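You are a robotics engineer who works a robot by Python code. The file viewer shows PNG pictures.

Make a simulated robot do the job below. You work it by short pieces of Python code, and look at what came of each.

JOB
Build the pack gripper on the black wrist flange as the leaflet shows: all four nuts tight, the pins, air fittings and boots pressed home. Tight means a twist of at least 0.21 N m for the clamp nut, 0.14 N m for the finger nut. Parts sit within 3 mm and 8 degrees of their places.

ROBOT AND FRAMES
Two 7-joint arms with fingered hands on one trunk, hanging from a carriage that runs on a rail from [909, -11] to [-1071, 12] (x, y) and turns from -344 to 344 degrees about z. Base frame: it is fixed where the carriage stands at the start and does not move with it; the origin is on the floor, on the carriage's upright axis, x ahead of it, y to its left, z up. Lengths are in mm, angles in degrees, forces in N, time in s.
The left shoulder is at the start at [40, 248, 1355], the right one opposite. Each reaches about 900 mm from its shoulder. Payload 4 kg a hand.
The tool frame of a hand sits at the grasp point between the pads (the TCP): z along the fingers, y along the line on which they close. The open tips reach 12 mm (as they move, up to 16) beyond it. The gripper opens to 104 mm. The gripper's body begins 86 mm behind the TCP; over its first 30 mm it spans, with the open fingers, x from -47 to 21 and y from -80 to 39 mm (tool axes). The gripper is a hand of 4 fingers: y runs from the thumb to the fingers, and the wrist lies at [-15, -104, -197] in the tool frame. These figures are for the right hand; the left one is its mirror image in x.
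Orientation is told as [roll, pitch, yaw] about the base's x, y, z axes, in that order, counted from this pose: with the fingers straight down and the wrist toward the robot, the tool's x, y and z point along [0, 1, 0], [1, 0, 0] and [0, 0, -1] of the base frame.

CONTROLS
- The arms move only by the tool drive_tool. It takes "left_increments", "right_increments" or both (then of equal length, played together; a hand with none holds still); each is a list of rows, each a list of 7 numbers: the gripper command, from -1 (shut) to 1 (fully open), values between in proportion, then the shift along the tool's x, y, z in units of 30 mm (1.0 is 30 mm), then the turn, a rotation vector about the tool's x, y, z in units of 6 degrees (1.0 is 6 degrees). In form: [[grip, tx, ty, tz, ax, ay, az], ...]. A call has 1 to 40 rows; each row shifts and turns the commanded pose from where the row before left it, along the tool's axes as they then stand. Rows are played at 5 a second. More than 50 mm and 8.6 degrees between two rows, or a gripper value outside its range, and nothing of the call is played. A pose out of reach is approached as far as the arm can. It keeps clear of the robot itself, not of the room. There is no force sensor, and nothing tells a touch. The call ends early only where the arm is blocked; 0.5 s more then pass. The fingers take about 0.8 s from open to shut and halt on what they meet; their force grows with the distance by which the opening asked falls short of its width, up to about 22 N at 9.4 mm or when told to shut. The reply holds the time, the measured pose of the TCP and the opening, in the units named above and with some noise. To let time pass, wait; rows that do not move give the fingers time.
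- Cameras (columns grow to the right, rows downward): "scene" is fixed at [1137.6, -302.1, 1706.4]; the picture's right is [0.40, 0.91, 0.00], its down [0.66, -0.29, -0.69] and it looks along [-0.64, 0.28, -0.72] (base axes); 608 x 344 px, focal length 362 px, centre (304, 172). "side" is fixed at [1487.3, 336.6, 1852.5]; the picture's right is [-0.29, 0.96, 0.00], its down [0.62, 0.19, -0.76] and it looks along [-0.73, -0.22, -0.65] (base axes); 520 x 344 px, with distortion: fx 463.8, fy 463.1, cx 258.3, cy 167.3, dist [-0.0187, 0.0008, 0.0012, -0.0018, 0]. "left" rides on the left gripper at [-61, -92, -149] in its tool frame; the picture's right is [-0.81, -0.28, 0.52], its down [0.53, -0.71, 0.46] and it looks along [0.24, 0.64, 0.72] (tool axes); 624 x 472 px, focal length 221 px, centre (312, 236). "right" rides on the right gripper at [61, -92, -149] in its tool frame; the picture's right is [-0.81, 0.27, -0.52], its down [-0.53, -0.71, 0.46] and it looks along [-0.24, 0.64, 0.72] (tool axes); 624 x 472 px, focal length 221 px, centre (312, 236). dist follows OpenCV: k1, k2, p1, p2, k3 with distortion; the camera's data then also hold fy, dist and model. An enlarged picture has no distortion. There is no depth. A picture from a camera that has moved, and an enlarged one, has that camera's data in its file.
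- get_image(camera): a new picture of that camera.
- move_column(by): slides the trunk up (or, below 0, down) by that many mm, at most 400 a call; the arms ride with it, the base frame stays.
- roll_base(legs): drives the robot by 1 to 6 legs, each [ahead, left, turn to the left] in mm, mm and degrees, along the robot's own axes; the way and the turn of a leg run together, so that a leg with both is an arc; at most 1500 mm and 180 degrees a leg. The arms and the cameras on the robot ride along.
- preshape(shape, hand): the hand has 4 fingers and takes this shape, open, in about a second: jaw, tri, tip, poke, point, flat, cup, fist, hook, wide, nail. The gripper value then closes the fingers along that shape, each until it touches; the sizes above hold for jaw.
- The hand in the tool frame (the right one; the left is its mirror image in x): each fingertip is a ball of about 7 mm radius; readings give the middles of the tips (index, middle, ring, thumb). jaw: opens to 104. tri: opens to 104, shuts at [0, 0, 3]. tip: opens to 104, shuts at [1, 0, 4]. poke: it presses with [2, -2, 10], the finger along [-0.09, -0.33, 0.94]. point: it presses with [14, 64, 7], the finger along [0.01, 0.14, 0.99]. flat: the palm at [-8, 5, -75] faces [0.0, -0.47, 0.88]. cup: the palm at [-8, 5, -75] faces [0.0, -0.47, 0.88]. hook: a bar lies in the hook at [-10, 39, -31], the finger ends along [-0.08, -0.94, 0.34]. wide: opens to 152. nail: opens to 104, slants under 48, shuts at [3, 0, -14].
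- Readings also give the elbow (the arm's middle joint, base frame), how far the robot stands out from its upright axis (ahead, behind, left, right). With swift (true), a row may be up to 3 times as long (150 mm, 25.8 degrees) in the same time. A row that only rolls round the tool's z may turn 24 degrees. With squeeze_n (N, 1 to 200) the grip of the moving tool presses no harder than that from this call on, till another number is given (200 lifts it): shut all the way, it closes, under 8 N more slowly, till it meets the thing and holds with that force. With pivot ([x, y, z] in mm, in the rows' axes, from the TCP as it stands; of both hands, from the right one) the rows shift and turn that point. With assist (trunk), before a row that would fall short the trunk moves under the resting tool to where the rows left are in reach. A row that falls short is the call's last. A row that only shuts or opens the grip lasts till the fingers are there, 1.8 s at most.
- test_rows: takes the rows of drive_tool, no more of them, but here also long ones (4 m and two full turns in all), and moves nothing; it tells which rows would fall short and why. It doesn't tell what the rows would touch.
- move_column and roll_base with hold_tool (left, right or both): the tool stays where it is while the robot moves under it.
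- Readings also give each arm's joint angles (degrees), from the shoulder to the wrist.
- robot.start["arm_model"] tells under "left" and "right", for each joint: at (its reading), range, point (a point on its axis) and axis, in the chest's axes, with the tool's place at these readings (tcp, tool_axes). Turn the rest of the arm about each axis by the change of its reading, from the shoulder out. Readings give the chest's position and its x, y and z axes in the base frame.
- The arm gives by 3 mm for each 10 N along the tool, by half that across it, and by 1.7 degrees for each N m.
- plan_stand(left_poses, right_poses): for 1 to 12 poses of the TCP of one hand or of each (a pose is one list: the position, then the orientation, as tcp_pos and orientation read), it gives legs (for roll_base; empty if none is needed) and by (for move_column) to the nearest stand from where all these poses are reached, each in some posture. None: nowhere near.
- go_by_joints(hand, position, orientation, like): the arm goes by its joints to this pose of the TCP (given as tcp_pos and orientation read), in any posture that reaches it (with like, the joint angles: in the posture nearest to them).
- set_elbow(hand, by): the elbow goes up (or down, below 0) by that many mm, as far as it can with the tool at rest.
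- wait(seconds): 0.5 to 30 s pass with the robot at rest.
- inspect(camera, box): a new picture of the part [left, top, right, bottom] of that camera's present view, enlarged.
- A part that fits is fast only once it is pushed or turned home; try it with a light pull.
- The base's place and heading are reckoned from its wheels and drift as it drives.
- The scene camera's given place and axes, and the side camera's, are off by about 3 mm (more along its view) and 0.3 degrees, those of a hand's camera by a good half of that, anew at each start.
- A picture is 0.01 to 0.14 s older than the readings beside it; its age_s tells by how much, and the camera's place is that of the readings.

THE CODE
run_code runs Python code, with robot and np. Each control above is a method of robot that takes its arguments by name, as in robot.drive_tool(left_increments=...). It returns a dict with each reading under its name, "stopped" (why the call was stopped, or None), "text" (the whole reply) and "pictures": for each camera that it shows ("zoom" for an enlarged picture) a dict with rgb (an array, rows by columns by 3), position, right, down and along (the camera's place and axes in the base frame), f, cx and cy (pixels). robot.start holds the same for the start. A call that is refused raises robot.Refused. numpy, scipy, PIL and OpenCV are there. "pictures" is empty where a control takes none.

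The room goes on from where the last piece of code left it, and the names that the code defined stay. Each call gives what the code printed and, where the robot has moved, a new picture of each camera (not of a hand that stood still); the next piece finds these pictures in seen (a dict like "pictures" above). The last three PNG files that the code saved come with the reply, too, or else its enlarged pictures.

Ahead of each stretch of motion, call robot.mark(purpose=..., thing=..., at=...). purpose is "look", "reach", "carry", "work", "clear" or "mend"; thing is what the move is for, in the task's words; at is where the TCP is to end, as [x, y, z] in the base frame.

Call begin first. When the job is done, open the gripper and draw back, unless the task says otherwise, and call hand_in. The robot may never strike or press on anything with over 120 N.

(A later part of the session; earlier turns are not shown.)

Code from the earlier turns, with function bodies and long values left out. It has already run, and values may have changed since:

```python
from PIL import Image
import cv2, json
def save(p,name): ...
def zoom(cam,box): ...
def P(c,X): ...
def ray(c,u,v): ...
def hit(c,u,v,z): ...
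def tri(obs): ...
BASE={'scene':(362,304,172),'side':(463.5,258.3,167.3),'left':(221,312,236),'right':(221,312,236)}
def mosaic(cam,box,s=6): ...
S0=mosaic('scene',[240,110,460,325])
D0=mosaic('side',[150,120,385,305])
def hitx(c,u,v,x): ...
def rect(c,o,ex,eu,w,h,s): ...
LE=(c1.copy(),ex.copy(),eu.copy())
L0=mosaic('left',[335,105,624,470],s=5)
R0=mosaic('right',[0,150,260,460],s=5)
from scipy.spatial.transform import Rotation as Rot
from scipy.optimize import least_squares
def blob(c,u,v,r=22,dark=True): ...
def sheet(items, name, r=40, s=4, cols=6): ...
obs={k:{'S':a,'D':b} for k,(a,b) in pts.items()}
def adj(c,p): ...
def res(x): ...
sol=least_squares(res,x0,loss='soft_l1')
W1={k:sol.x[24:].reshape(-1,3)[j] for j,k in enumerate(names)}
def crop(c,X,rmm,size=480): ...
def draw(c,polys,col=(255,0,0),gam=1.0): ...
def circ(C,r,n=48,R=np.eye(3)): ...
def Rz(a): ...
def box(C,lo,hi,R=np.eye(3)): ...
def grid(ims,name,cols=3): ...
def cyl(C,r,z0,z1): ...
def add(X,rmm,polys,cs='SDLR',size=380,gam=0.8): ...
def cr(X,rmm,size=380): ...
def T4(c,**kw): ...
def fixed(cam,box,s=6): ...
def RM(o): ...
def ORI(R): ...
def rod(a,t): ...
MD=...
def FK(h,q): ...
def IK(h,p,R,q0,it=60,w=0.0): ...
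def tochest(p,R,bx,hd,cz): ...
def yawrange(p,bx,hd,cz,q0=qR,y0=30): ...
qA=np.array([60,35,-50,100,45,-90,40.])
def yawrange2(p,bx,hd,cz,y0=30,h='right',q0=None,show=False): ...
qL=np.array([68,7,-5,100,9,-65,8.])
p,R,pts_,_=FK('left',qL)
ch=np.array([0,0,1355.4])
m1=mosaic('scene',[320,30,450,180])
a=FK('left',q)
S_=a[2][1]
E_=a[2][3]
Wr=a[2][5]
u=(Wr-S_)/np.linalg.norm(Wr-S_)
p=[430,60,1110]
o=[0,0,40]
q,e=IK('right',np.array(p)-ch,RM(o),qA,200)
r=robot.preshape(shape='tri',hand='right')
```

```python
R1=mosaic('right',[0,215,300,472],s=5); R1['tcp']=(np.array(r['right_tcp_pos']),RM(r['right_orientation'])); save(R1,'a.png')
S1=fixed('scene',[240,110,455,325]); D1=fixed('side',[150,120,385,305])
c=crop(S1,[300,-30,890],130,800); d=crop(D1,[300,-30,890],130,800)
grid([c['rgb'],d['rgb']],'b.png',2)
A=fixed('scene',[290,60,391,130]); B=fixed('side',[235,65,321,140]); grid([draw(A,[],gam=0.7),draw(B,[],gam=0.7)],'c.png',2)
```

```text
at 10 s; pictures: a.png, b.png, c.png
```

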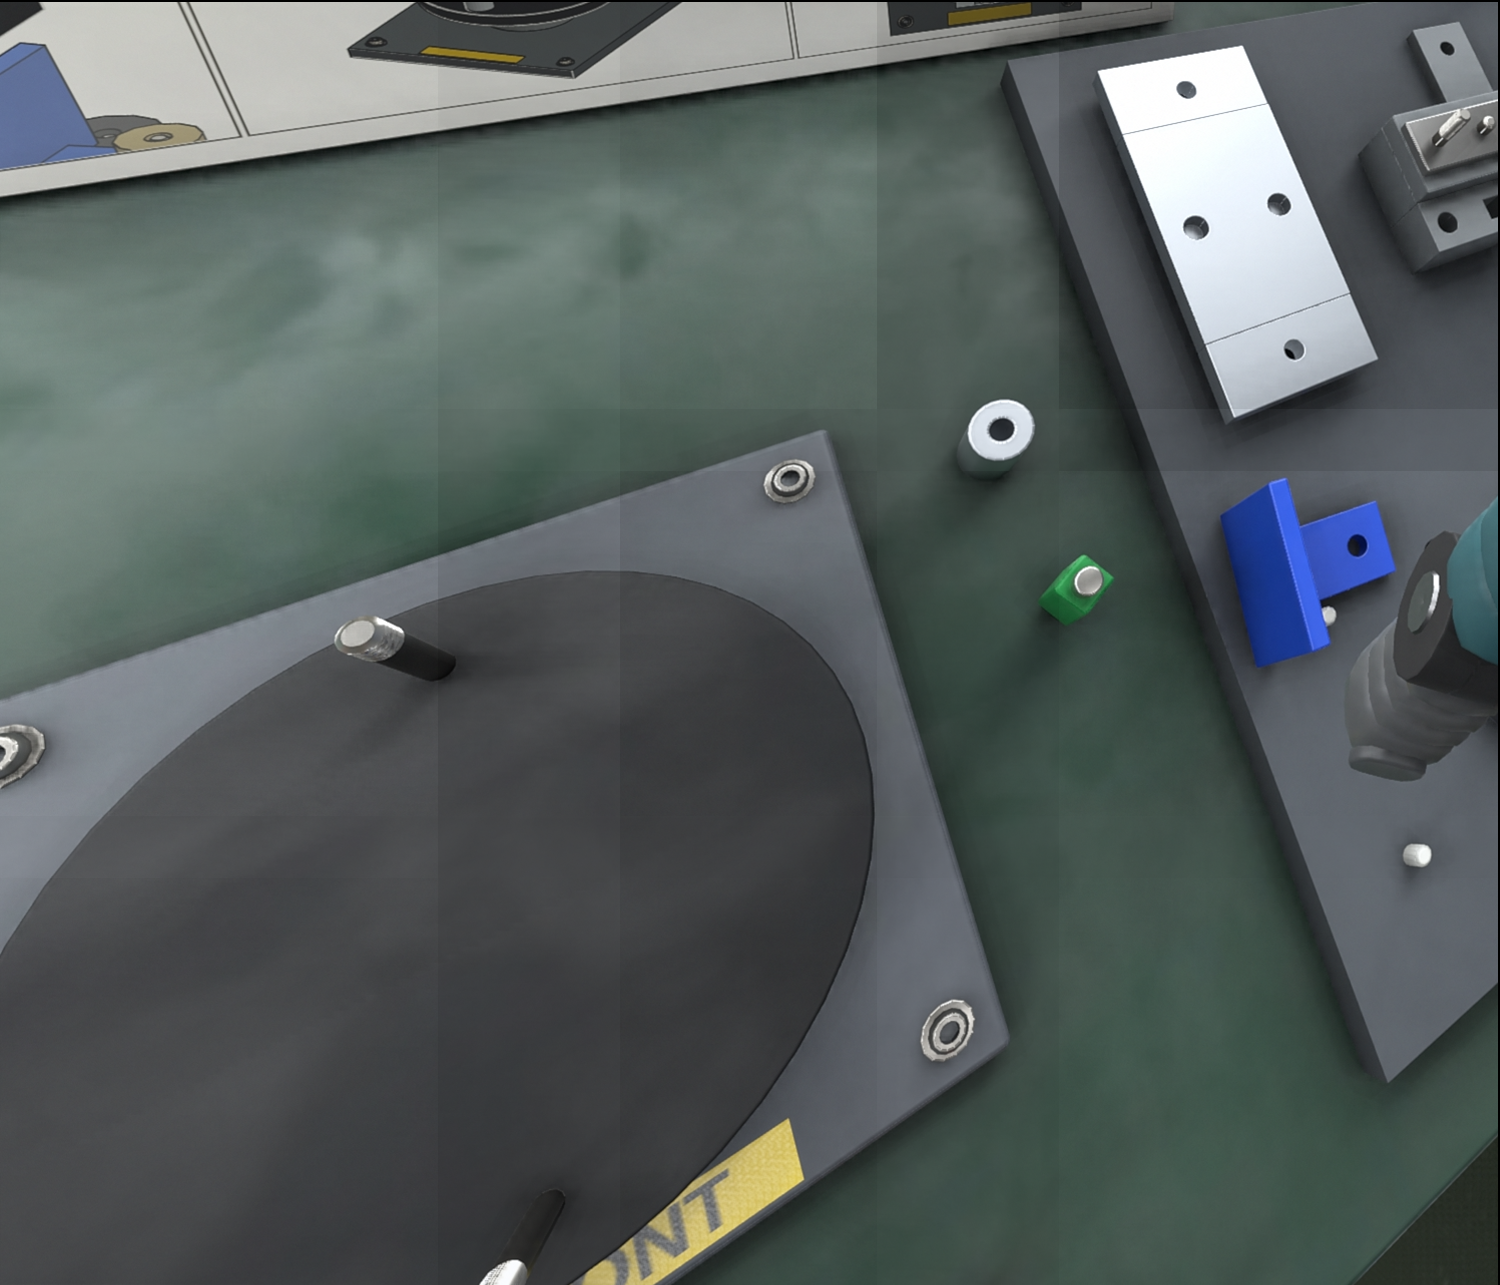

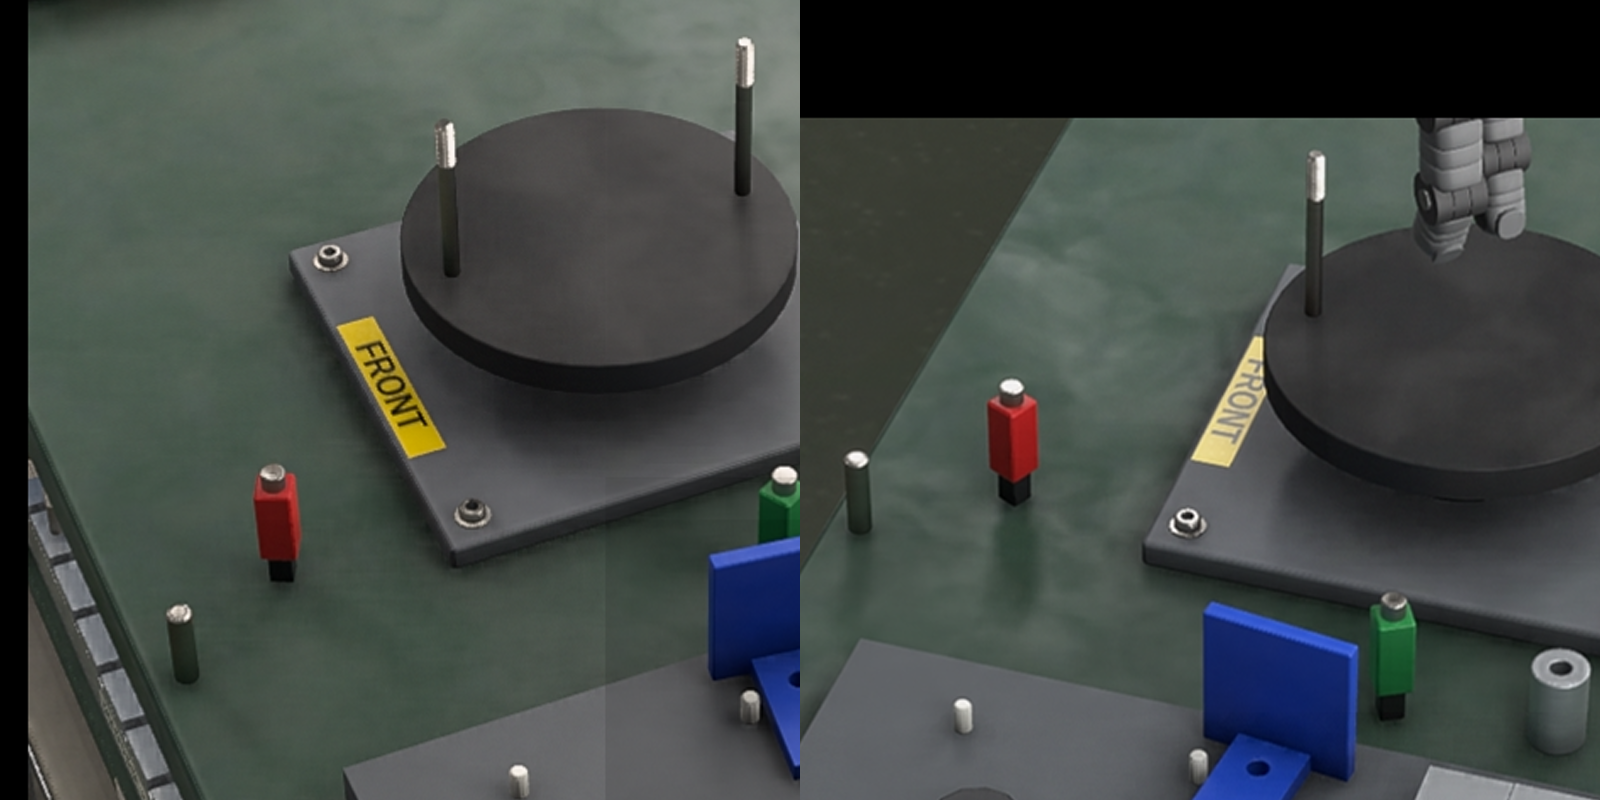

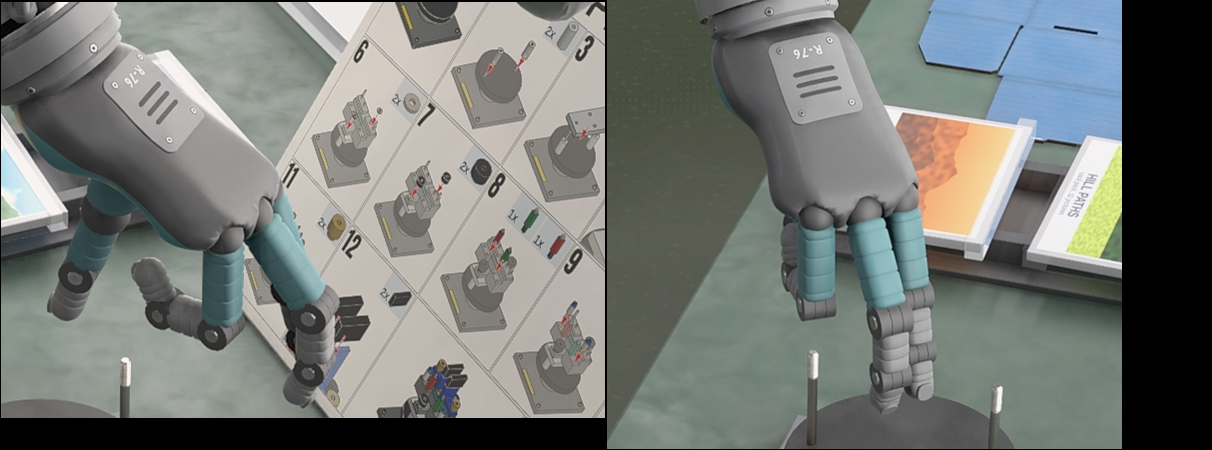

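```python
from scipy.ndimage import map_coordinates
def prep(c):
    if '_g' not in c or c.get('_id')!=id(c['rgb']):
        c['_g']=cv2.GaussianBlur((255*(c['rgb'].astype(np.float32)/255)**0.7),(0,0),0.9); c['_id']=id(c['rgb'])
    return c['_g']
def edges(c,X,Tn,srch,minG=1.5):
    g=prep(c); uv=P(c,X); t=P(c,X+Tn*0.05)-uv; t/=np.linalg.norm(t,axis=1)[:,None]+1e-12; n=np.stack([t[:,1],-t[:,0]],1)
    s=np.arange(-srch-1,srch+1.01,0.5)
    prof=0
    for dt in(-1,0,1):
        q=uv[:,None,:]+n[:,None,:]*s[None,:,None]+t[:,None,:]*dt-0.5
        prof=prof+np.stack([map_coordinates(g[...,k],[q[...,1],q[...,0]],order=1,mode='nearest') for k in range(3)],-1)/3
    G=np.linalg.norm(prof[:,2:]-prof[:,:-2],axis=2)/np.sqrt(3); ss=s[1:-1]
    i=np.argmax(G*np.exp(-0.25*(ss/srch)**2),1); i=np.clip(i,1,len(ss)-2); k=np.arange(len(i))
    a,b,cc=G[k,i-1],G[k,i],G[k,i+1]; den=a-2*b+cc
    off=ss[i]+0.5*np.clip(np.where(den<-1e-6,0.5*(a-cc)/np.minimum(den,-1e-6),0),-1,1)
    H,Wd=g.shape[:2]
    ok=(b>minG)&(np.abs(off)<srch)&(uv[:,0]>4)&(uv[:,1]>4)&(uv[:,0]<Wd-4)&(uv[:,1]<H-4)
    return uv+n*off[:,None],n,ok,b
def samp(polys,step=0.7):
    Xs=[];Ts=[]
    for p in polys:
        if isinstance(p,tuple): p,k=p
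        else: k=1
        p=np.asarray(p,float)
        for a,b in zip(p[:-1],p[1:]):
            f=(np.arange(k)+0.5)/k
            Xs.append(a+f[:,None]*(b-a));Ts.append(np.tile((b-a)/np.linalg.norm(b-a),(k,1)))
    return np.vstack(Xs),np.vstack(Ts)
def efit(views,model,x0,srch=(6,4,2.5,2),prior=None,verbose=False,minG=1.5):
    # model(x,c)->list of polylines (or (poly,nsub)); views: list of cams
    x=np.array(x0,float);x00=x.copy()
    for s in srch:
        E=[]
        for c in views:
            X,Tn=samp(model(x,c)); E.append(edges(c,X,Tn,s*c.get('k',1),minG))
        def f(y):
            o=[]
            for c,(e,n,ok,b) in zip(views,E):
                X,_=samp(model(y,c)); o.append((np.sum((P(c,X)-e)*n,1)*np.minimum(1,b/6)**.5/c.get('k',1))[ok])
            if prior is not None: o.append((y-x00)/np.array(prior))
            return np.concatenate(o)
        so=least_squares(f,x,loss='cauchy',f_scale=0.7,diff_step=None); x=so.x
    if verbose: print('n',len(so.fun),'med',np.median(np.abs(so.fun)).round(2))
    return x
def rc(c,X,r,srch=(5,3,2)):
    X=np.asarray(X,float)
    x=efit([c],lambda x,c:[circ(X+[x[0],x[1],0],x[2],40)],[0,0,r],srch,prior=[5,5,0.3])
    return tuple(P(c,X+[x[0],x[1],0])),x[2]
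# nominal hand-eye
def ortho(B):
    U,_,Vt=np.linalg.svd(B); return U@Vt
def camR(c): return ortho(np.stack([c['right'],c['down'],c['along']],1))
R0['tcp']=(np.array(robot.start['right_tcp_pos']),RM(robot.start['right_orientation']))
for c in (R0,R1):
    p_,R_=c['tcp']; print(R_.T@(c['position']-p_), (R_.T@camR(c)).T.round(4).tolist())
raw={'S':S0,'D':D0,'L':L0,'R':R0,'R1':R1}
for k in obs:
    if k[:4] not in('hole',) and k[:2]!='sq':
        obs[k]={n:(uv[0]+0.5,uv[1]+0.5) for n,uv in obs[k].items()}
for k in ['studA_top','studB_top','studA_bot','studB_bot','tray2b','tray3b','leaf_c']: obs.pop(k)
for k,uv in {'bolt1':(949,1032),'bolt2':(790,479),'green_top':(1089,580),'sp1':(1001,429),'pl_h1':(1294,350),'pl_h2':(1186,89),'pl_p1':(1196,227),'pl_p2':(1279,204),'b_h2':(1447,48),'b_f1':(1447,222),'tray1':(1388,1082),'f1_h2':(1357,545)}.items():
    obs[k]['R1']=(uv[0]+0.5,uv[1]+0.5); print(k,P(adj(R1,sol.x[18:24]*0),W1[k])-uv)
rad={'sp1':9,'sp2':9,'pl_h1':3.5,'pl_h2':3.5,'pl_p1':4.1,'pl_p2':4.1,'b_h1':3.5,'b_h2':3.5,'b_f1':4.2,'b_f2':4.2,'w1':9.2,'w2':9.2,'f1_h1':3.3,'f1_h2':3.3,'hole1':4.5,'hole2':4.5,'hole3':4.2,'hole4':4.2,'br1':10.7,'br2':10.7,'nutK1':13.6,'nutK2':13.6}
for k,rr in rad.items():
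    o=[]
    for n,uv in obs[k].items():
        c=raw[n]; X=hit(c,*uv,W1[k][2]); u2,r2=rc(c,X,rr,(3,2,1.5)); o.append((n,np.round(np.array(u2)-uv,1).tolist(),round(r2,2)))
        if np.linalg.norm(np.array(u2)-uv)<1.8: obs[k][n]=u2
    print(k,o)
```

```text
[  61.32  -91.89 -148.39] [[-0.81, 0.2753, -0.5177], [-0.533, -0.7137, 0.4544], [-0.2444, 0.644, 0.7249]]
[  60.89  -91.66 -148.83] [[-0.8107, 0.273, -0.5179], [-0.5315, -0.7143, 0.4553], [-0.2456, 0.6444, 0.7242]]
bolt1 [-4.69 -3.27]
bolt2 [-5.44 -2.19]
green_top [-3.9  -2.44]
sp1 [-0.68 -2.17]
pl_h1 [-1.68 -3.56]
pl_h2 [-1.36 -3.56]
pl_p1 [-1.39 -3.08]
pl_p2 [-1.17 -3.06]
b_h2 [-1.11 -3.25]
b_f1 [-0.84 -2.93]
tray1 [-5.36 -5.16]
f1_h2 [-1.21 -3.17]
sp1 [('S', [0.1, 0.5], np.float64(8.95)), ('D', [0.9, 0.3], np.float64(9.0)), ('R1', [-0.0, 0.0], np.float64(8.92))]
sp2 [('S', [0.2, -0.1], np.float64(8.9)), ('D', [-0.0, -0.3], np.float64(8.96)), ('L', [-0.8, 1.1], np.float64(9.04)), ('R', [-0.3, 0.1], np.float64(8.93))]
pl_h1 [('S', [-0.4, 0.3], np.float64(3.41)), ('D', [-0.3, 0.2], np.float64(3.44)), ('L', [-0.4, -0.7], np.float64(3.53)), ('R1', [-0.3, -1.1], np.float64(3.51))]
pl_h2 [('S', [0.4, -0.1], np.float64(3.37)), ('D', [-0.7, 0.6], np.float64(3.51)), ('L', [0.6, -0.0], np.float64(3.52)), ('R1', [0.1, 0.3], np.float64(3.52))]
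pl_p1 [('S', [0.3, -0.0], np.float64(4.17)), ('D', [-0.2, -0.2], np.float64(4.2)), ('L', [0.3, 0.2], np.float64(4.43)), ('R1', [-0.4, 0.2], np.float64(4.35))]
pl_p2 [('S', [-0.8, -0.2], np.float64(4.2)), ('D', [0.1, -0.1], np.float64(4.26)), ('L', [-0.7, 0.1], np.float64(4.45)), ('R1', [-0.4, -0.1], np.float64(4.31))]
b_h1 [('S', [0.2, -0.1], np.float64(3.37)), ('D', [0.2, -0.4], np.float64(3.4)), ('L', [-0.1, 0.1], np.float64(3.47)), ('R', [0.3, -0.6], np.float64(3.53))]
b_h2 [('S', [-0.1, 0.4], np.float64(3.29)), ('D', [-0.4, -0.5], np.float64(3.42)), ('L', [-0.7, -0.6], np.float64(3.41)), ('R1', [-0.1, -0.0], np.float64(3.34))]
b_f1 [('S', [-0.4, 0.0], np.float64(4.12)), ('D', [-0.1, 0.0], np.float64(4.18)), ('L', [-0.3, -0.8], np.float64(4.28)), ('R1', [0.2, -0.0], np.float64(4.22))]
b_f2 [('S', [-0.2, -0.4], np.float64(4.15)), ('D', [-0.6, 0.3], np.float64(4.23)), ('L', [-0.1, -0.3], np.float64(4.21)), ('R', [-0.3, 0.3], np.float64(4.33))]
w1 [('S', [0.8, -0.7], np.float64(8.97)), ('D', [-0.0, -0.6], np.float64(9.0)), ('R', [-1.0, -0.2], np.float64(9.05))]
w2 [('S', [0.2, -0.1], np.float64(8.99)), ('D', [0.1, -0.2], np.float64(9.05)), ('L', [-0.8, -0.7], np.float64(9.03)), ('R', [0.0, -0.6], np.float64(8.98))]
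f1_h1 [('S', [-0.4, 0.0], np.float64(3.14)), ('D', [0.3, -0.1], np.float64(3.25))]
f1_h2 [('S', [-0.6, -0.4], np.float64(3.28)), ('D', [-0.5, -0.0], np.float64(3.36)), ('R1', [-0.1, 0.0], np.float64(3.44))]
hole1 [('S', [-0.3, 0.0], np.float64(4.46)), ('D', [-0.6, -0.1], np.float64(4.5)), ('R', [0.4, 0.1], np.float64(4.63))]
hole2 [('S', [-0.0, 0.1], np.float64(4.39)), ('D', [-0.4, -0.1], np.float64(4.49)), ('L', [0.2, -0.5], np.float64(4.62)), ('R', [0.2, -0.1], np.float64(4.66))]
hole3 [('S', [-0.1, 0.1], np.float64(4.49)), ('D', [-0.3, 0.1], np.float64(4.52)), ('R', [0.4, -0.2], np.float64(4.53))]
hole4 [('S', [0.1, -0.1], np.float64(4.46)), ('D', [-0.3, -0.1], np.float64(4.51)), ('L', [-0.0, -0.3], np.float64(4.5)), ('R', [0.2, -0.1], np.float64(4.53))]
br1 [('S', [-0.2, 0.8], np.float64(10.64)), ('D', [0.3, -0.2], np.float64(10.71)), ('L', [-0.2, 0.6], np.float64(10.91)), ('R', [-0.6, -0.1], np.float64(10.83))]
br2 [('S', [0.1, 0.6], np.float64(10.56)), ('D', [-0.3, 0.5], np.float64(10.59)), ('L', [-0.2, 1.2], np.float64(10.76)), ('R', [-1.3, 0.0], np.float64(10.53))]
nutK1 [('S', [0.2, -0.0], np.float64(13.57)), ('D', [-0.8, -0.3], np.float64(13.68)), ('R', [-0.2, -0.7], np.float64(13.42))]
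nutK2 [('S', [0.4, -0.4], np.float64(13.54)), ('D', [-0.9, -0.7], np.float64(13.66)), ('L', [-0.5, 0.8], np.float64(13.52)), ('R', [-0.6, -0.3], np.float64(13.47))]
at 10 s; pictures: none, as the robot has not moved
```

```python
HE0=(np.array([61.1,-91.8,-148.6]),ortho(np.array([[-0.8104,0.2741,-0.5178],[-0.5322,-0.714,0.4549],[-0.245,0.6442,0.7246]]).T))
def withpose(c,p,R):
    d=dict(c); d['position']=np.array(p,float); d['right'],d['down'],d['along']=R.T; return d
def RV(v): return Rot.from_rotvec(np.radians(v)).as_matrix()
def meanR(A,B): return ortho(A+B)
def tcp_of(c):
    # mean of the TCP reading and the TCP implied by the camera data
    Rc=camR(c)@HE0[1].T; pc=np.asarray(c['position'])-Rc@HE0[0]
    p,R=c['tcp']; return (p+pc)/2,meanR(R,Rc)
def handcam(c,he,dn=np.zeros(6)):
    p,R=c['tcpm']; p=p+dn[:3]; R=RV(dn[3:])@R
    return withpose(c,p+R@(HE0[0]+he[:3]),R@RV(he[3:])@HE0[1])
for c in (R0,R1): c['tcpm']=tcp_of(c)
def BA(views,obs,W,sig=0.5,show=True):
    # views: name->cam; 'S','D','L' free with priors; others right hand
    hv=[n for n in views if n not in('S','D','L')]; names=list(obs)
    n0=24+6*len(hv)
    def cams_(x):
        cs={n:adj(views[n],x[6*i:6*i+6]) for i,n in enumerate('SDL')}
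        for i,n in enumerate(hv): cs[n]=handcam(views[n],x[18:24],x[24+6*i:30+6*i])
        return cs
    idx={n:[j for j,k in enumerate(names) if n in obs[k]] for n in views}
    uvs={n:np.array([obs[names[j]][n] for j in idx[n]]) for n in views}
    pri=np.r_[[3,3,3,.3,.3,.3]*2,[1.7,1.7,1.7,.18,.18,.18]*2,[.3,.3,.3,.06,.06,.06]*len(hv)]
    def f(x):
        cs=cams_(x);X=x[n0:].reshape(-1,3)
        o=[(P(cs[n],X[idx[n]])-uvs[n]).ravel()/sig for n in views if idx[n]]
        return np.concatenate(o+[x[:n0]/pri])
    so=least_squares(f,np.r_[np.zeros(n0),np.array([W[k] for k in names]).ravel()],loss='soft_l1',f_scale=1.5)
    x=so.x;cs=cams_(x);Wn={k:x[n0:].reshape(-1,3)[j] for j,k in enumerate(names)}
    if show:
        print(x[:n0].reshape(-1,6)); print({n:round(float(np.sqrt(np.mean((P(cs[n],x[n0:].reshape(-1,3)[idx[n]])-uvs[n])**2))),2) for n in views if idx[n]})
        print('sd he',np.sqrt(np.diag(np.linalg.inv(so.jac.T@so.jac)))[18:24])
    return x,cs,Wn
x,CA,W2=BA(raw,obs,W1)
CORR={'scene':x[0:6].copy(),'side':x[6:12].copy()};HE=x[18:24].copy()
for k in W2: print(k,W2[k],end='; ')
S1=fixed('scene',[240,110,455,325]); D1=fixed('side',[150,120,385,305])
def sil(c,A,B,r,k=12):
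    A=np.asarray(A,float);B=np.asarray(B,float);a=(B-A)/np.linalg.norm(B-A); v=(A+B)/2-c['position']; v=v-a*(v@a); d=np.linalg.norm(v); v/=d; n=np.cross(a,v)
    s=r/d; o=[]
    for sg in(1,-1):
        w=r*(sg*n*np.sqrt(1-s*s)-v*s); o.append((np.array([A+w,B+w]),k))
    return o
def arc(c,C,r,side,R=np.eye(3),span=80,n=20):
    # part of a circle: side=+1 toward the camera, -1 away
    v=R.T@(c['position']-np.asarray(C,float)); a0=np.arctan2(v[1],v[0])+(0 if side>0 else np.pi)
    a=a0+np.radians(np.linspace(-span,span,n+1)); return np.asarray(C,float)+np.stack([r*np.cos(a),r*np.sin(a),0*a],1)@R.T
def plain(L): return [p[0] if isinstance(p,tuple) else p for p in L]
V=[S1,D1,CA['R1']]
mf=lambda x,c:[circ(x[:3],x[3],120)]
xf=efit(V,mf,[273,52,911.5,63],(10,6,3,2),verbose=True);print('\nflange',xf)
ms=lambda x,c:sil(c,[x[0],x[1],915],[x[0],x[1],955],x[2],30)
xa=efit(V,ms,[272.5,0,2.6],(6,3,2),verbose=True);xb=efit(V,ms,[273,104,2.6],(6,3,2),verbose=True);print(xa,xb)
ims=[]
for xx in (xa,xb):
    for c in V: ims.append(draw(crop(c,[xx[0],xx[1],950],42,520),plain(ms(xx,c))+mf(xf,c)+[circ([xx[0],xx[1],974.5],2.1),circ([xx[0],xx[1],973.5],3),circ([xx[0],xx[1],958.5],3)],gam=0.7))
grid(ims,'a.png',3)
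```

```text
[[-2.13  0.48  0.2   0.04  0.29 -0.08]
 [ 0.52  1.74 -1.27 -0.1   0.04  0.08]
 [ 0.3   0.11  0.46 -0.04 -0.23 -0.08]
 [-0.18  0.33  0.13 -0.24  0.    0.02]
 [ 0.03 -0.02 -0.01 -0.02  0.01  0.01]
 [-0.03 -0.    0.    0.04 -0.01 -0.01]]
{'S': 0.26, 'D': 0.36, 'L': 0.23, 'R': 0.24, 'R1': 0.19}
sd he [0.86 0.87 1.17 0.1  0.09 0.09]
bolt1 [342.51 -21.65 874.5 ]; bolt2 [344.19 124.14 874.54]; green_top [399.45  61.97 906.65]; sp1 [394.79 113.69 889.6 ]; sp2 [705.64 -38.31 907.51]; pl_h1 [485.51 102.62 897.51]; pl_h2 [486.6  206.55 897.44]; pl_p1 [470.16 154.77 897.44]; pl_p2 [502.12 154.43 897.41]; nutK1 [517.24 -31.37 896.24]; nutK2 [824.55 -18.44 895.63]; w1 [558.82 -55.85 889.76]; w2 [559.58  18.99 889.59]; br1 [ 659.92 -119.69  877.66]; br2 [720.04  98.39 895.32]; fit1 [ 761.42 -132.91  898.58]; fit2 [ 818.51 -132.64  898.68]; pinB [623.9  382.4  890.83]; tray1 [433.81 -99.2  878.76]; tray2 [ 832.64 -103.4   878.64]; tray3 [836.2  235.52 878.32]; hole1 [511.92 -55.37 879.8 ]; hole2 [512.72  19.45 879.61]; hole3 [718.48 -57.53 879.62]; hole4 [719.3   17.34 879.61]; sq1 [668.55 -56.88 879.55]; sq2 [669.31  17.92 879.51]; b_h1 [610.42 101.27 887.6 ]; b_h2 [611.52 205.14 887.57]; b_f1 [559.73 125.77 905.51]; b_f2 [661.56 124.71 905.57]; b_s1 [583.59 125.59 905.7 ]; b_s2 [637.48 124.98 905.57]; b_st1 [560.89 153.71 943.61]; b_st2 [660.77 152.66 943.83]; f1_h1 [462.36  37.69 886.79]; f1_h2 [483.78  34.8  886.49]; n 305 med 0.3

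flange [275.56  52.12 913.45  65.6 ]
code18:44: RuntimeWarning: invalid value encountered in sqrt
  w=r*(sg*n*np.sqrt(1-s*s)-v*s); o.append((np.array([A+w,B+w]),k))
n 175 med 0.14
n 178 med 0.13
[274.79   0.03   2.67] [276.12 103.79   2.66]
at 10 s; pictures: a.png
```

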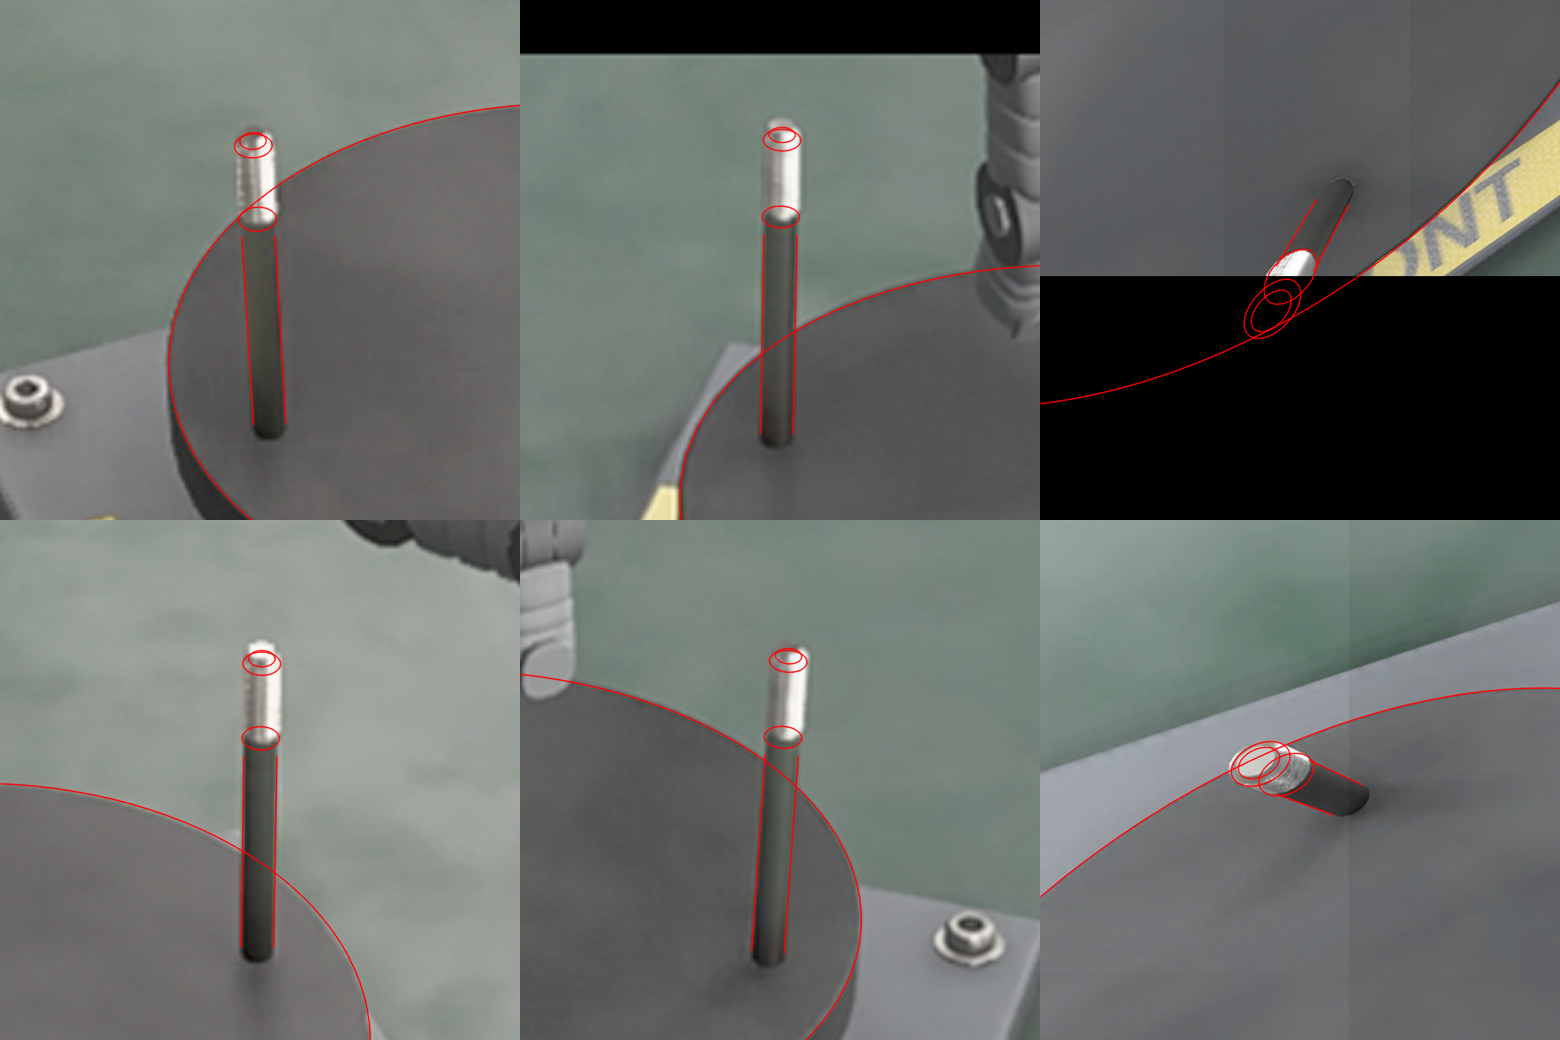

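```python
from scipy.spatial.transform import Slerp
ST={'p':np.array([430,60,1110.]),'R':RM([0,0,40]),'g':1.0,'r':r}
def G(w): return float(np.clip(w/52-1,-1,1))
def toR(o):
    o=np.asarray(o,float)
    return o if o.ndim==2 else (RM([0,0,float(o)]) if o.ndim==0 else RM(o))
def plan(wps,v=38,w=7.5,blend=40,ease=True,p0=None,R0_=None,g0=None):
    # wps: list of (pos, ori or None, grip or None); rounded corners, eased ends
    Ps=[ST['p'] if p0 is None else p0];Rs=[ST['R'] if R0_ is None else R0_];Gs=[ST['g'] if g0 is None else g0]
    for q in wps:
        Ps.append(np.array(q[0],float));Rs.append(Rs[-1] if len(q)<2 or q[1] is None else toR(q[1]));Gs.append(Gs[-1] if len(q)<3 or q[2] is None else q[2])
    Ps=np.array(Ps)
    dl=np.linalg.norm(np.diff(Ps,axis=0),axis=1); da=np.array([np.degrees(Rot.from_matrix(a.T@b).magnitude()) for a,b in zip(Rs[:-1],Rs[1:])])
    du=np.maximum(np.maximum(dl/v,da/w),1e-3); U=np.r_[0,np.cumsum(du)]
    sl=Slerp(U,Rot.from_matrix(np.array(Rs)))
    def pos(u):
        for i in range(1,len(U)-1):
            b0=min(0.5,blend/max(dl[i-1],1e-6))*du[i-1]; b1=min(0.5,blend/max(dl[i],1e-6))*du[i]
            if blend>0 and U[i]-b0<u<U[i]+b1:
                t=0.5*(u-U[i]+b0)/b0 if u<U[i] else 0.5+0.5*(u-U[i])/b1
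                A=lin(U[i]-b0);B=lin(U[i]+b1); return (1-t)**2*A+2*t*(1-t)*Ps[i]+t*t*B
        return lin(u)
    lin=lambda u:np.array([np.interp(u,U,Ps[:,k]) for k in range(3)])
    n=int(np.ceil(U[-1]-1e-6))
    if ease and n>=2:
        n=int(np.ceil(U[-1]+1.2)); wt=np.ones(n); wt[0]=0.5; wt[-1]=0.35
        if n>3: wt[-2]=0.75
        if U[-1]/wt.sum()>1.1: wt=np.r_[wt[:1],1,wt[1:]]
    else: wt=np.ones(max(n,1))
    us=np.minimum(np.cumsum(wt)/wt.sum()*U[-1],U[-1])
    return [(pos(u),sl(u).as_matrix(),float(np.interp(u,U,Gs))) for u in us]
def rows_of(poses,p=None,R=None):
    p=ST['p'] if p is None else p;R=ST['R'] if R is None else R;rows=[]
    for p2,R2,g in poses:
        rows.append([float(g)]+(R.T@(p2-p)/30).tolist()+(np.degrees(Rot.from_matrix(R.T@R2).as_rotvec())/6).tolist());p,R=p2,R2
    return rows
def rep(r):
    ST['r']=r
    print('t',r['clock'],'tcp',r['right_tcp_pos'],r['right_orientation'],'err',np.round(np.array(r['right_tcp_pos'])-ST['p'],1),'w',r['right_grip_width'],'| q',r['right_joint angles'],'elbow',r['right_elbow'])
    print('   tips',r['right_fingertips'],'chest',r['chest position'],'stopped:',r['stopped'])
def play(poses,quiet=False,**kw):
    for i in range(0,len(poses),40):
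        pp=poses[i:i+40]
        r=robot.drive_tool(right_increments=rows_of(pp),**kw)
        ST['p'],ST['R'],ST['g']=pp[-1]; ST['r']=r
        if r['stopped']:
            rep(r);print(r['text'].splitlines()[-1]); ST['p']=np.array(r['right_tcp_pos']);ST['R']=RM(r['right_orientation']); raise RuntimeError('stopped')
    if not quiet: rep(r)
    return r
def go(wps,sq=None,test=True,quiet=False,**kw):
    poses=plan(wps,**kw)
    if test and len(poses)<=40:
        t=robot.test_rows(right_increments=rows_of(poses))
        if 'short' in t['text'] and 'no row' not in t['text'].lower() and 'none' not in t['text'].lower(): print(t['text']); raise RuntimeError('test')
    return play(poses,quiet=quiet,**({} if sq is None else {'squeeze_n':sq}))
def grip(g,sq=None,n=1,quiet=False): return play([(ST['p'],ST['R'],g)]*n,quiet=quiet,**({} if sq is None else {'squeeze_n':sq}))
def mark(pu,th,at): robot.mark(purpose=pu,thing=th,at=[float(a) for a in at])
def hand(box,s=5):
    c=mosaic('right',box,s); r=ST['r']; c['tcp']=(np.array(r['right_tcp_pos']),RM(r['right_orientation'])); c['tcpm']=tcp_of(c); c['raw']=dict(c)
    return handcam(c,HE)
sp=W2['sp1']
poses=plan([([sp[0],sp[1],990],45,G(50)),([sp[0],sp[1],925],45,G(38))])
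t=robot.test_rows(right_increments=rows_of(poses)); print(t)
```

```text
{'stopped': None, 'text': 'every row is in reach\nright fingertips at the last pose, as now bent (base frame): [[430.0, 161.0, 922.0], [443.0, 149.0, 921.0], [408.0, 91.0, 975.0], [353.0, 72.0, 923.0]]', 'every row is in reach': '', 'right fingertips at the last pose, as now bent (base frame)': [[430.0, 161.0, 922.0], [443.0, 149.0, 921.0], [408.0, 91.0, 975.0], [353.0, 72.0, 923.0]], 'pictures': {}}
at 10 s; pictures: scene, side
```

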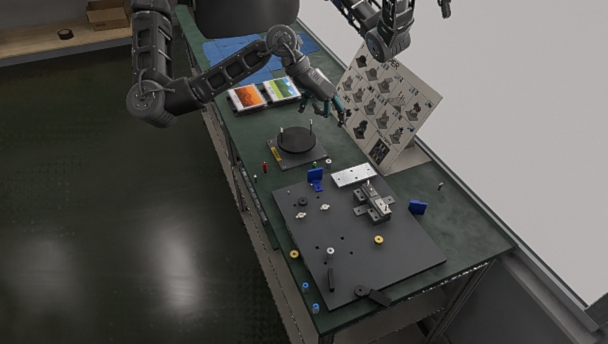

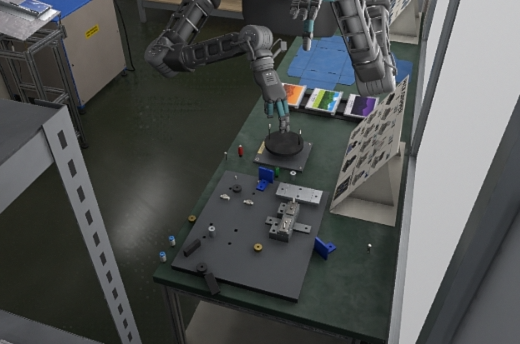

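```python
def go(wps,sq=None,test=True,quiet=False,**kw):
    poses=plan(wps,**kw)
    if test and len(poses)<=40:
        t=robot.test_rows(right_increments=rows_of(poses))
        if 'every row is in reach' not in t['text']: print(t['text']); raise RuntimeError('test')
    return play(poses,quiet=quiet,**({} if sq is None else {'squeeze_n':sq}))
mark('reach','first spacer',[sp[0],sp[1],884])
go([([sp[0],sp[1],990],45,G(50)),([sp[0],sp[1],922],45,G(38))])
R2=hand([60,150,440,472],4); save(R2,'a.png')
def fx(cam,X,rmm,size=520):
    base=CA['S' if cam=='scene' else 'D']; f0,cx0,cy0=BASE[cam]
    u=(P(base,X)-[base['cx'],base['cy']])/6+[cx0,cy0]; rp=rmm*f0/((np.asarray(X)-base['position'])@base['along'])+3
    return fixed(cam,[int(u[0]-rp),int(u[1]-rp),int(u[0]+rp)+1,int(u[1]+rp)+1])
def tips(r=None):
    r=r or ST['r']; return np.array(r['right_tcp_pos'])+np.array(r['right_fingertips'])@RM(r['right_orientation']).T
def balls(c,Xs,r=7): return [circ(X,r,24,camR(c)) for X in Xs]
S2=fx('scene',ST['p'],70);D2=fx('side',ST['p'],70)
grid([draw(crop(c,ST['p'],65,700),balls(c,tips()),gam=0.7) for c in (S2,D2)],'b.png',2)
```

```text
t 11.5 tcp [394.8, 113.6, 922.4] [0.3, 0.1, 44.8] err [ 0.  -0.1  0.4] w 38.1 | q [39.4, 16.7, -78.2, 103.7, 20.1, -65.2, 38.6] elbow [246.4, -310.4, 1113.4]
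   tips [[8.5, 26.1, 4.8], [-8.4, 24.3, 4.5], [-24.7, -7.3, -55.4], [-0.1, -27.5, 3.3]] chest [-0.0, -0.4, 1354.2] stopped: None
at 12 s; pictures: scene, right, side, a.png, b.png
```

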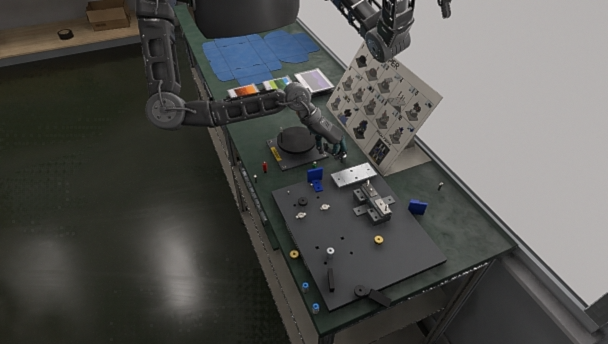

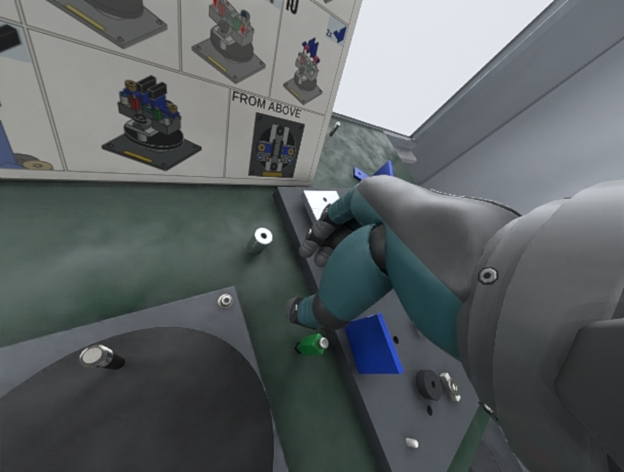

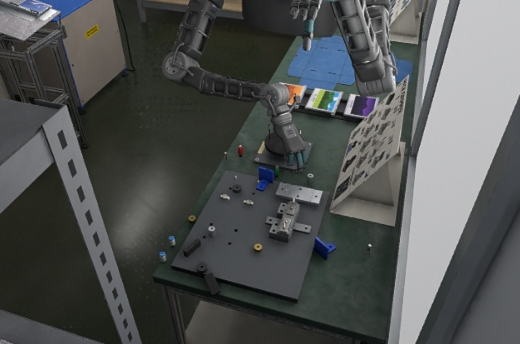

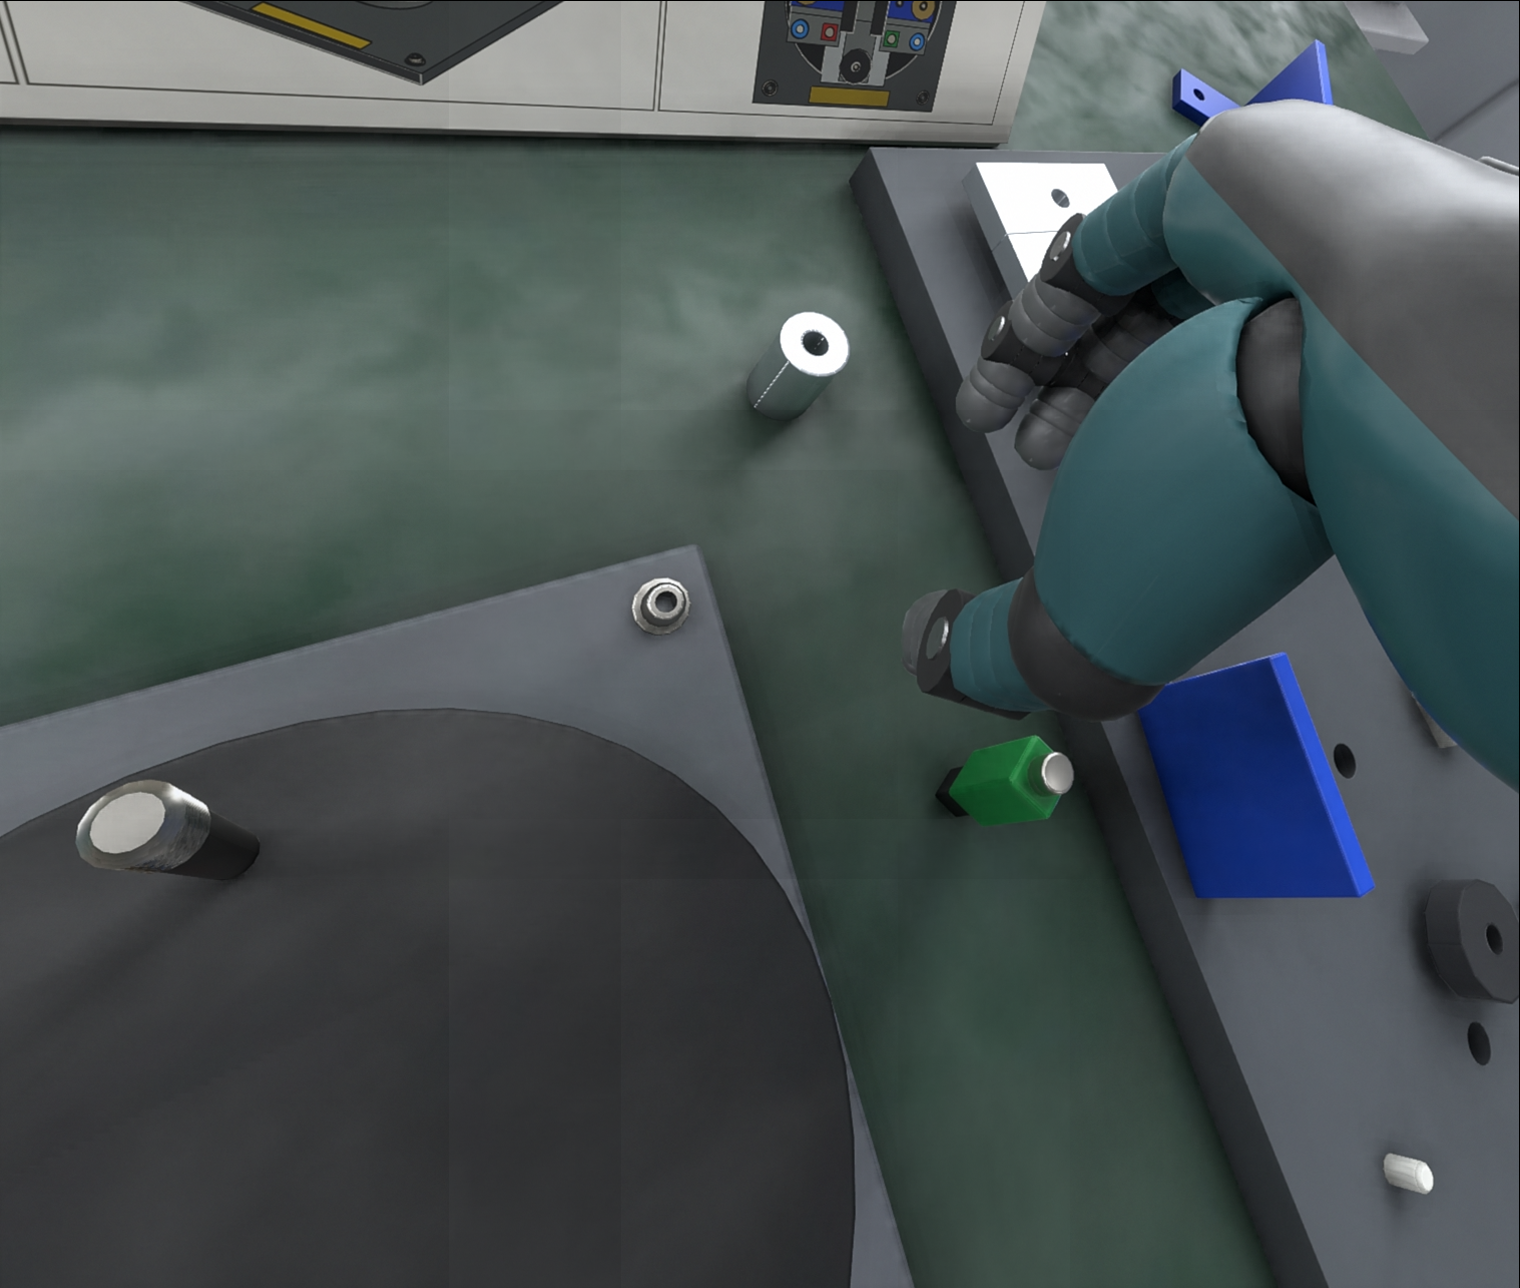

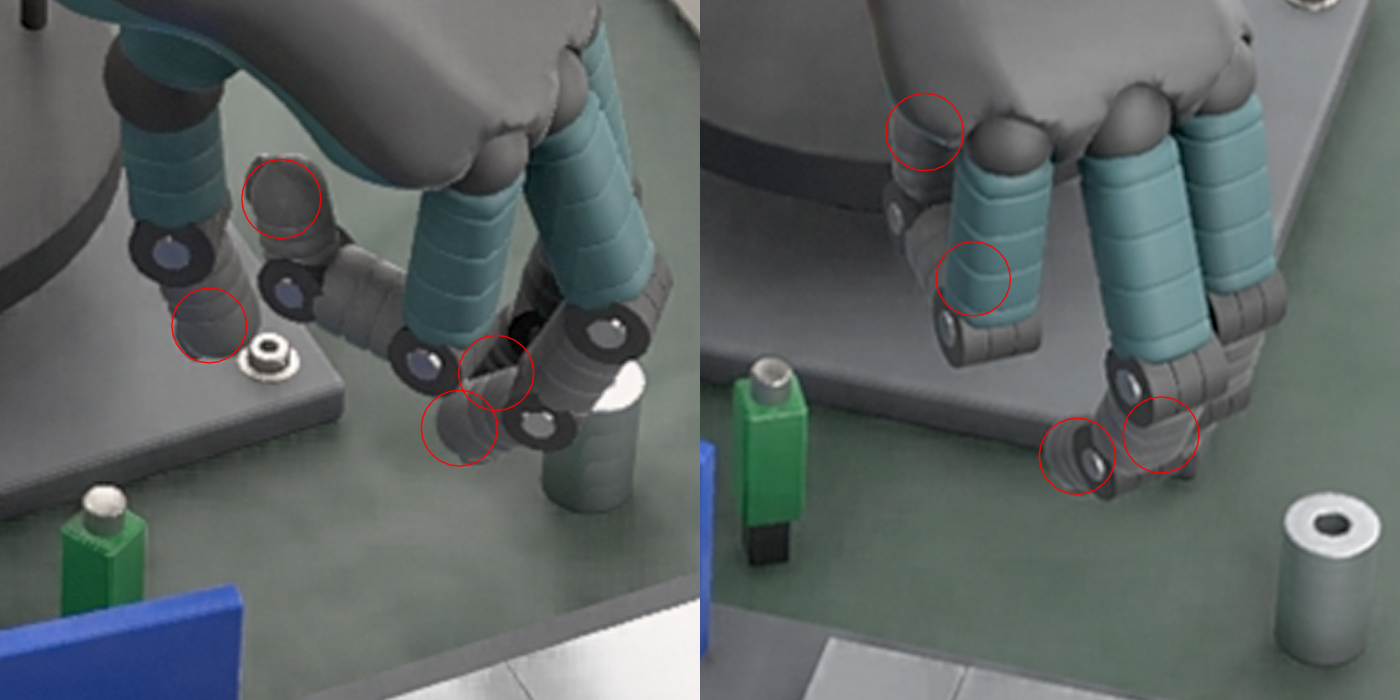

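```python
rad.update({'green_top':3.3,'bolt1':3.2,'bolt2':3.2})
W2['studB']=np.array([276.1,103.8,976.]); rad['studB']=2.0
def addview(n,c,keys,guess={},srch=(6,3,2)):
    raw[n]=c['raw']; it=[]
    for k in keys:
        X=W2[k]
        if k in guess: X=hit(c,*guess[k],X[2])
        uv,rr=rc(c,X,rad[k],srch); obs.setdefault(k,{})[n]=uv; print(k,np.round(np.array(uv)-P(c,W2[k]),1),round(rr,2),end=' | '); it.append((c,*uv,k))
    return it
it=addview('R2',R2,['sp1','green_top','pl_h2','hole1','hole2','studB'],{'studB':(127,822),'green_top':(1057,773)})
obs['bolt2']['R2']=(666,601); it.append((R2,666,601,'bolt2'))
uv,rr=rc(CA['R1'],hit(CA['R1'],358,635,976),2.0); obs['studB']['R1']=uv; it.append((CA['R1'],*uv,'studB'))
obs['studB']['S']=(425.3,60.3);obs['studB']['D']=(902.8,58.2)
it+=[(CA['S'],*obs['studB']['S'],'S'),(CA['D'],*obs['studB']['D'],'D')]
it+=[(CA[n],*obs[k][n],k+n) for k in('bolt1','bolt2','green_top') for n in ('S','D','R1')]
sheet(it,'a.png',r=30,s=4)
x,CA,W2=BA(raw,obs,W2)
for k in ['sp1','sp2','studB','hole1','hole4','green_top']: print(k,W2[k])
```

```text
sp1 [ 1.9 -0.5] 8.99 | green_top [-10.3   1.3] 3.86 | pl_h2 [-6.5  0.7] 3.45 | hole1 [ 0.5 -4.4] 4.48 | hole2 [-9.3  0.1] 4.51 | studB [-26.6   0. ] 1.95 | [[-0.88 -0.05  0.72  0.05  0.28 -0.07]
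 [ 2.77  3.22 -0.51 -0.09  0.05  0.11]
 [-0.15  0.66  0.08 -0.02 -0.23 -0.06]
 [-0.29  0.27  0.16 -0.22  0.03  0.03]
 [ 0.08 -0.08 -0.1  -0.04  0.01  0.04]
 [-0.7   0.2  -0.08  0.08  0.02 -0.  ]
 [ 0.39 -0.15  0.19 -0.01 -0.01 -0.04]]
{'S': 0.37, 'D': 0.44, 'L': 0.23, 'R': 0.54, 'R1': 1.05, 'R2': 1.03}
sd he [0.84 0.83 1.14 0.09 0.08 0.09]
sp1 [395.15 113.6  889.34]
sp2 [705.81 -38.16 906.09]
studB [274.74 104.59 973.57]
hole1 [512.39 -55.05 880.08]
hole4 [719.49  17.65 878.13]
green_top [398.65  62.22 904.94]
at 12 s; pictures: a.png
```

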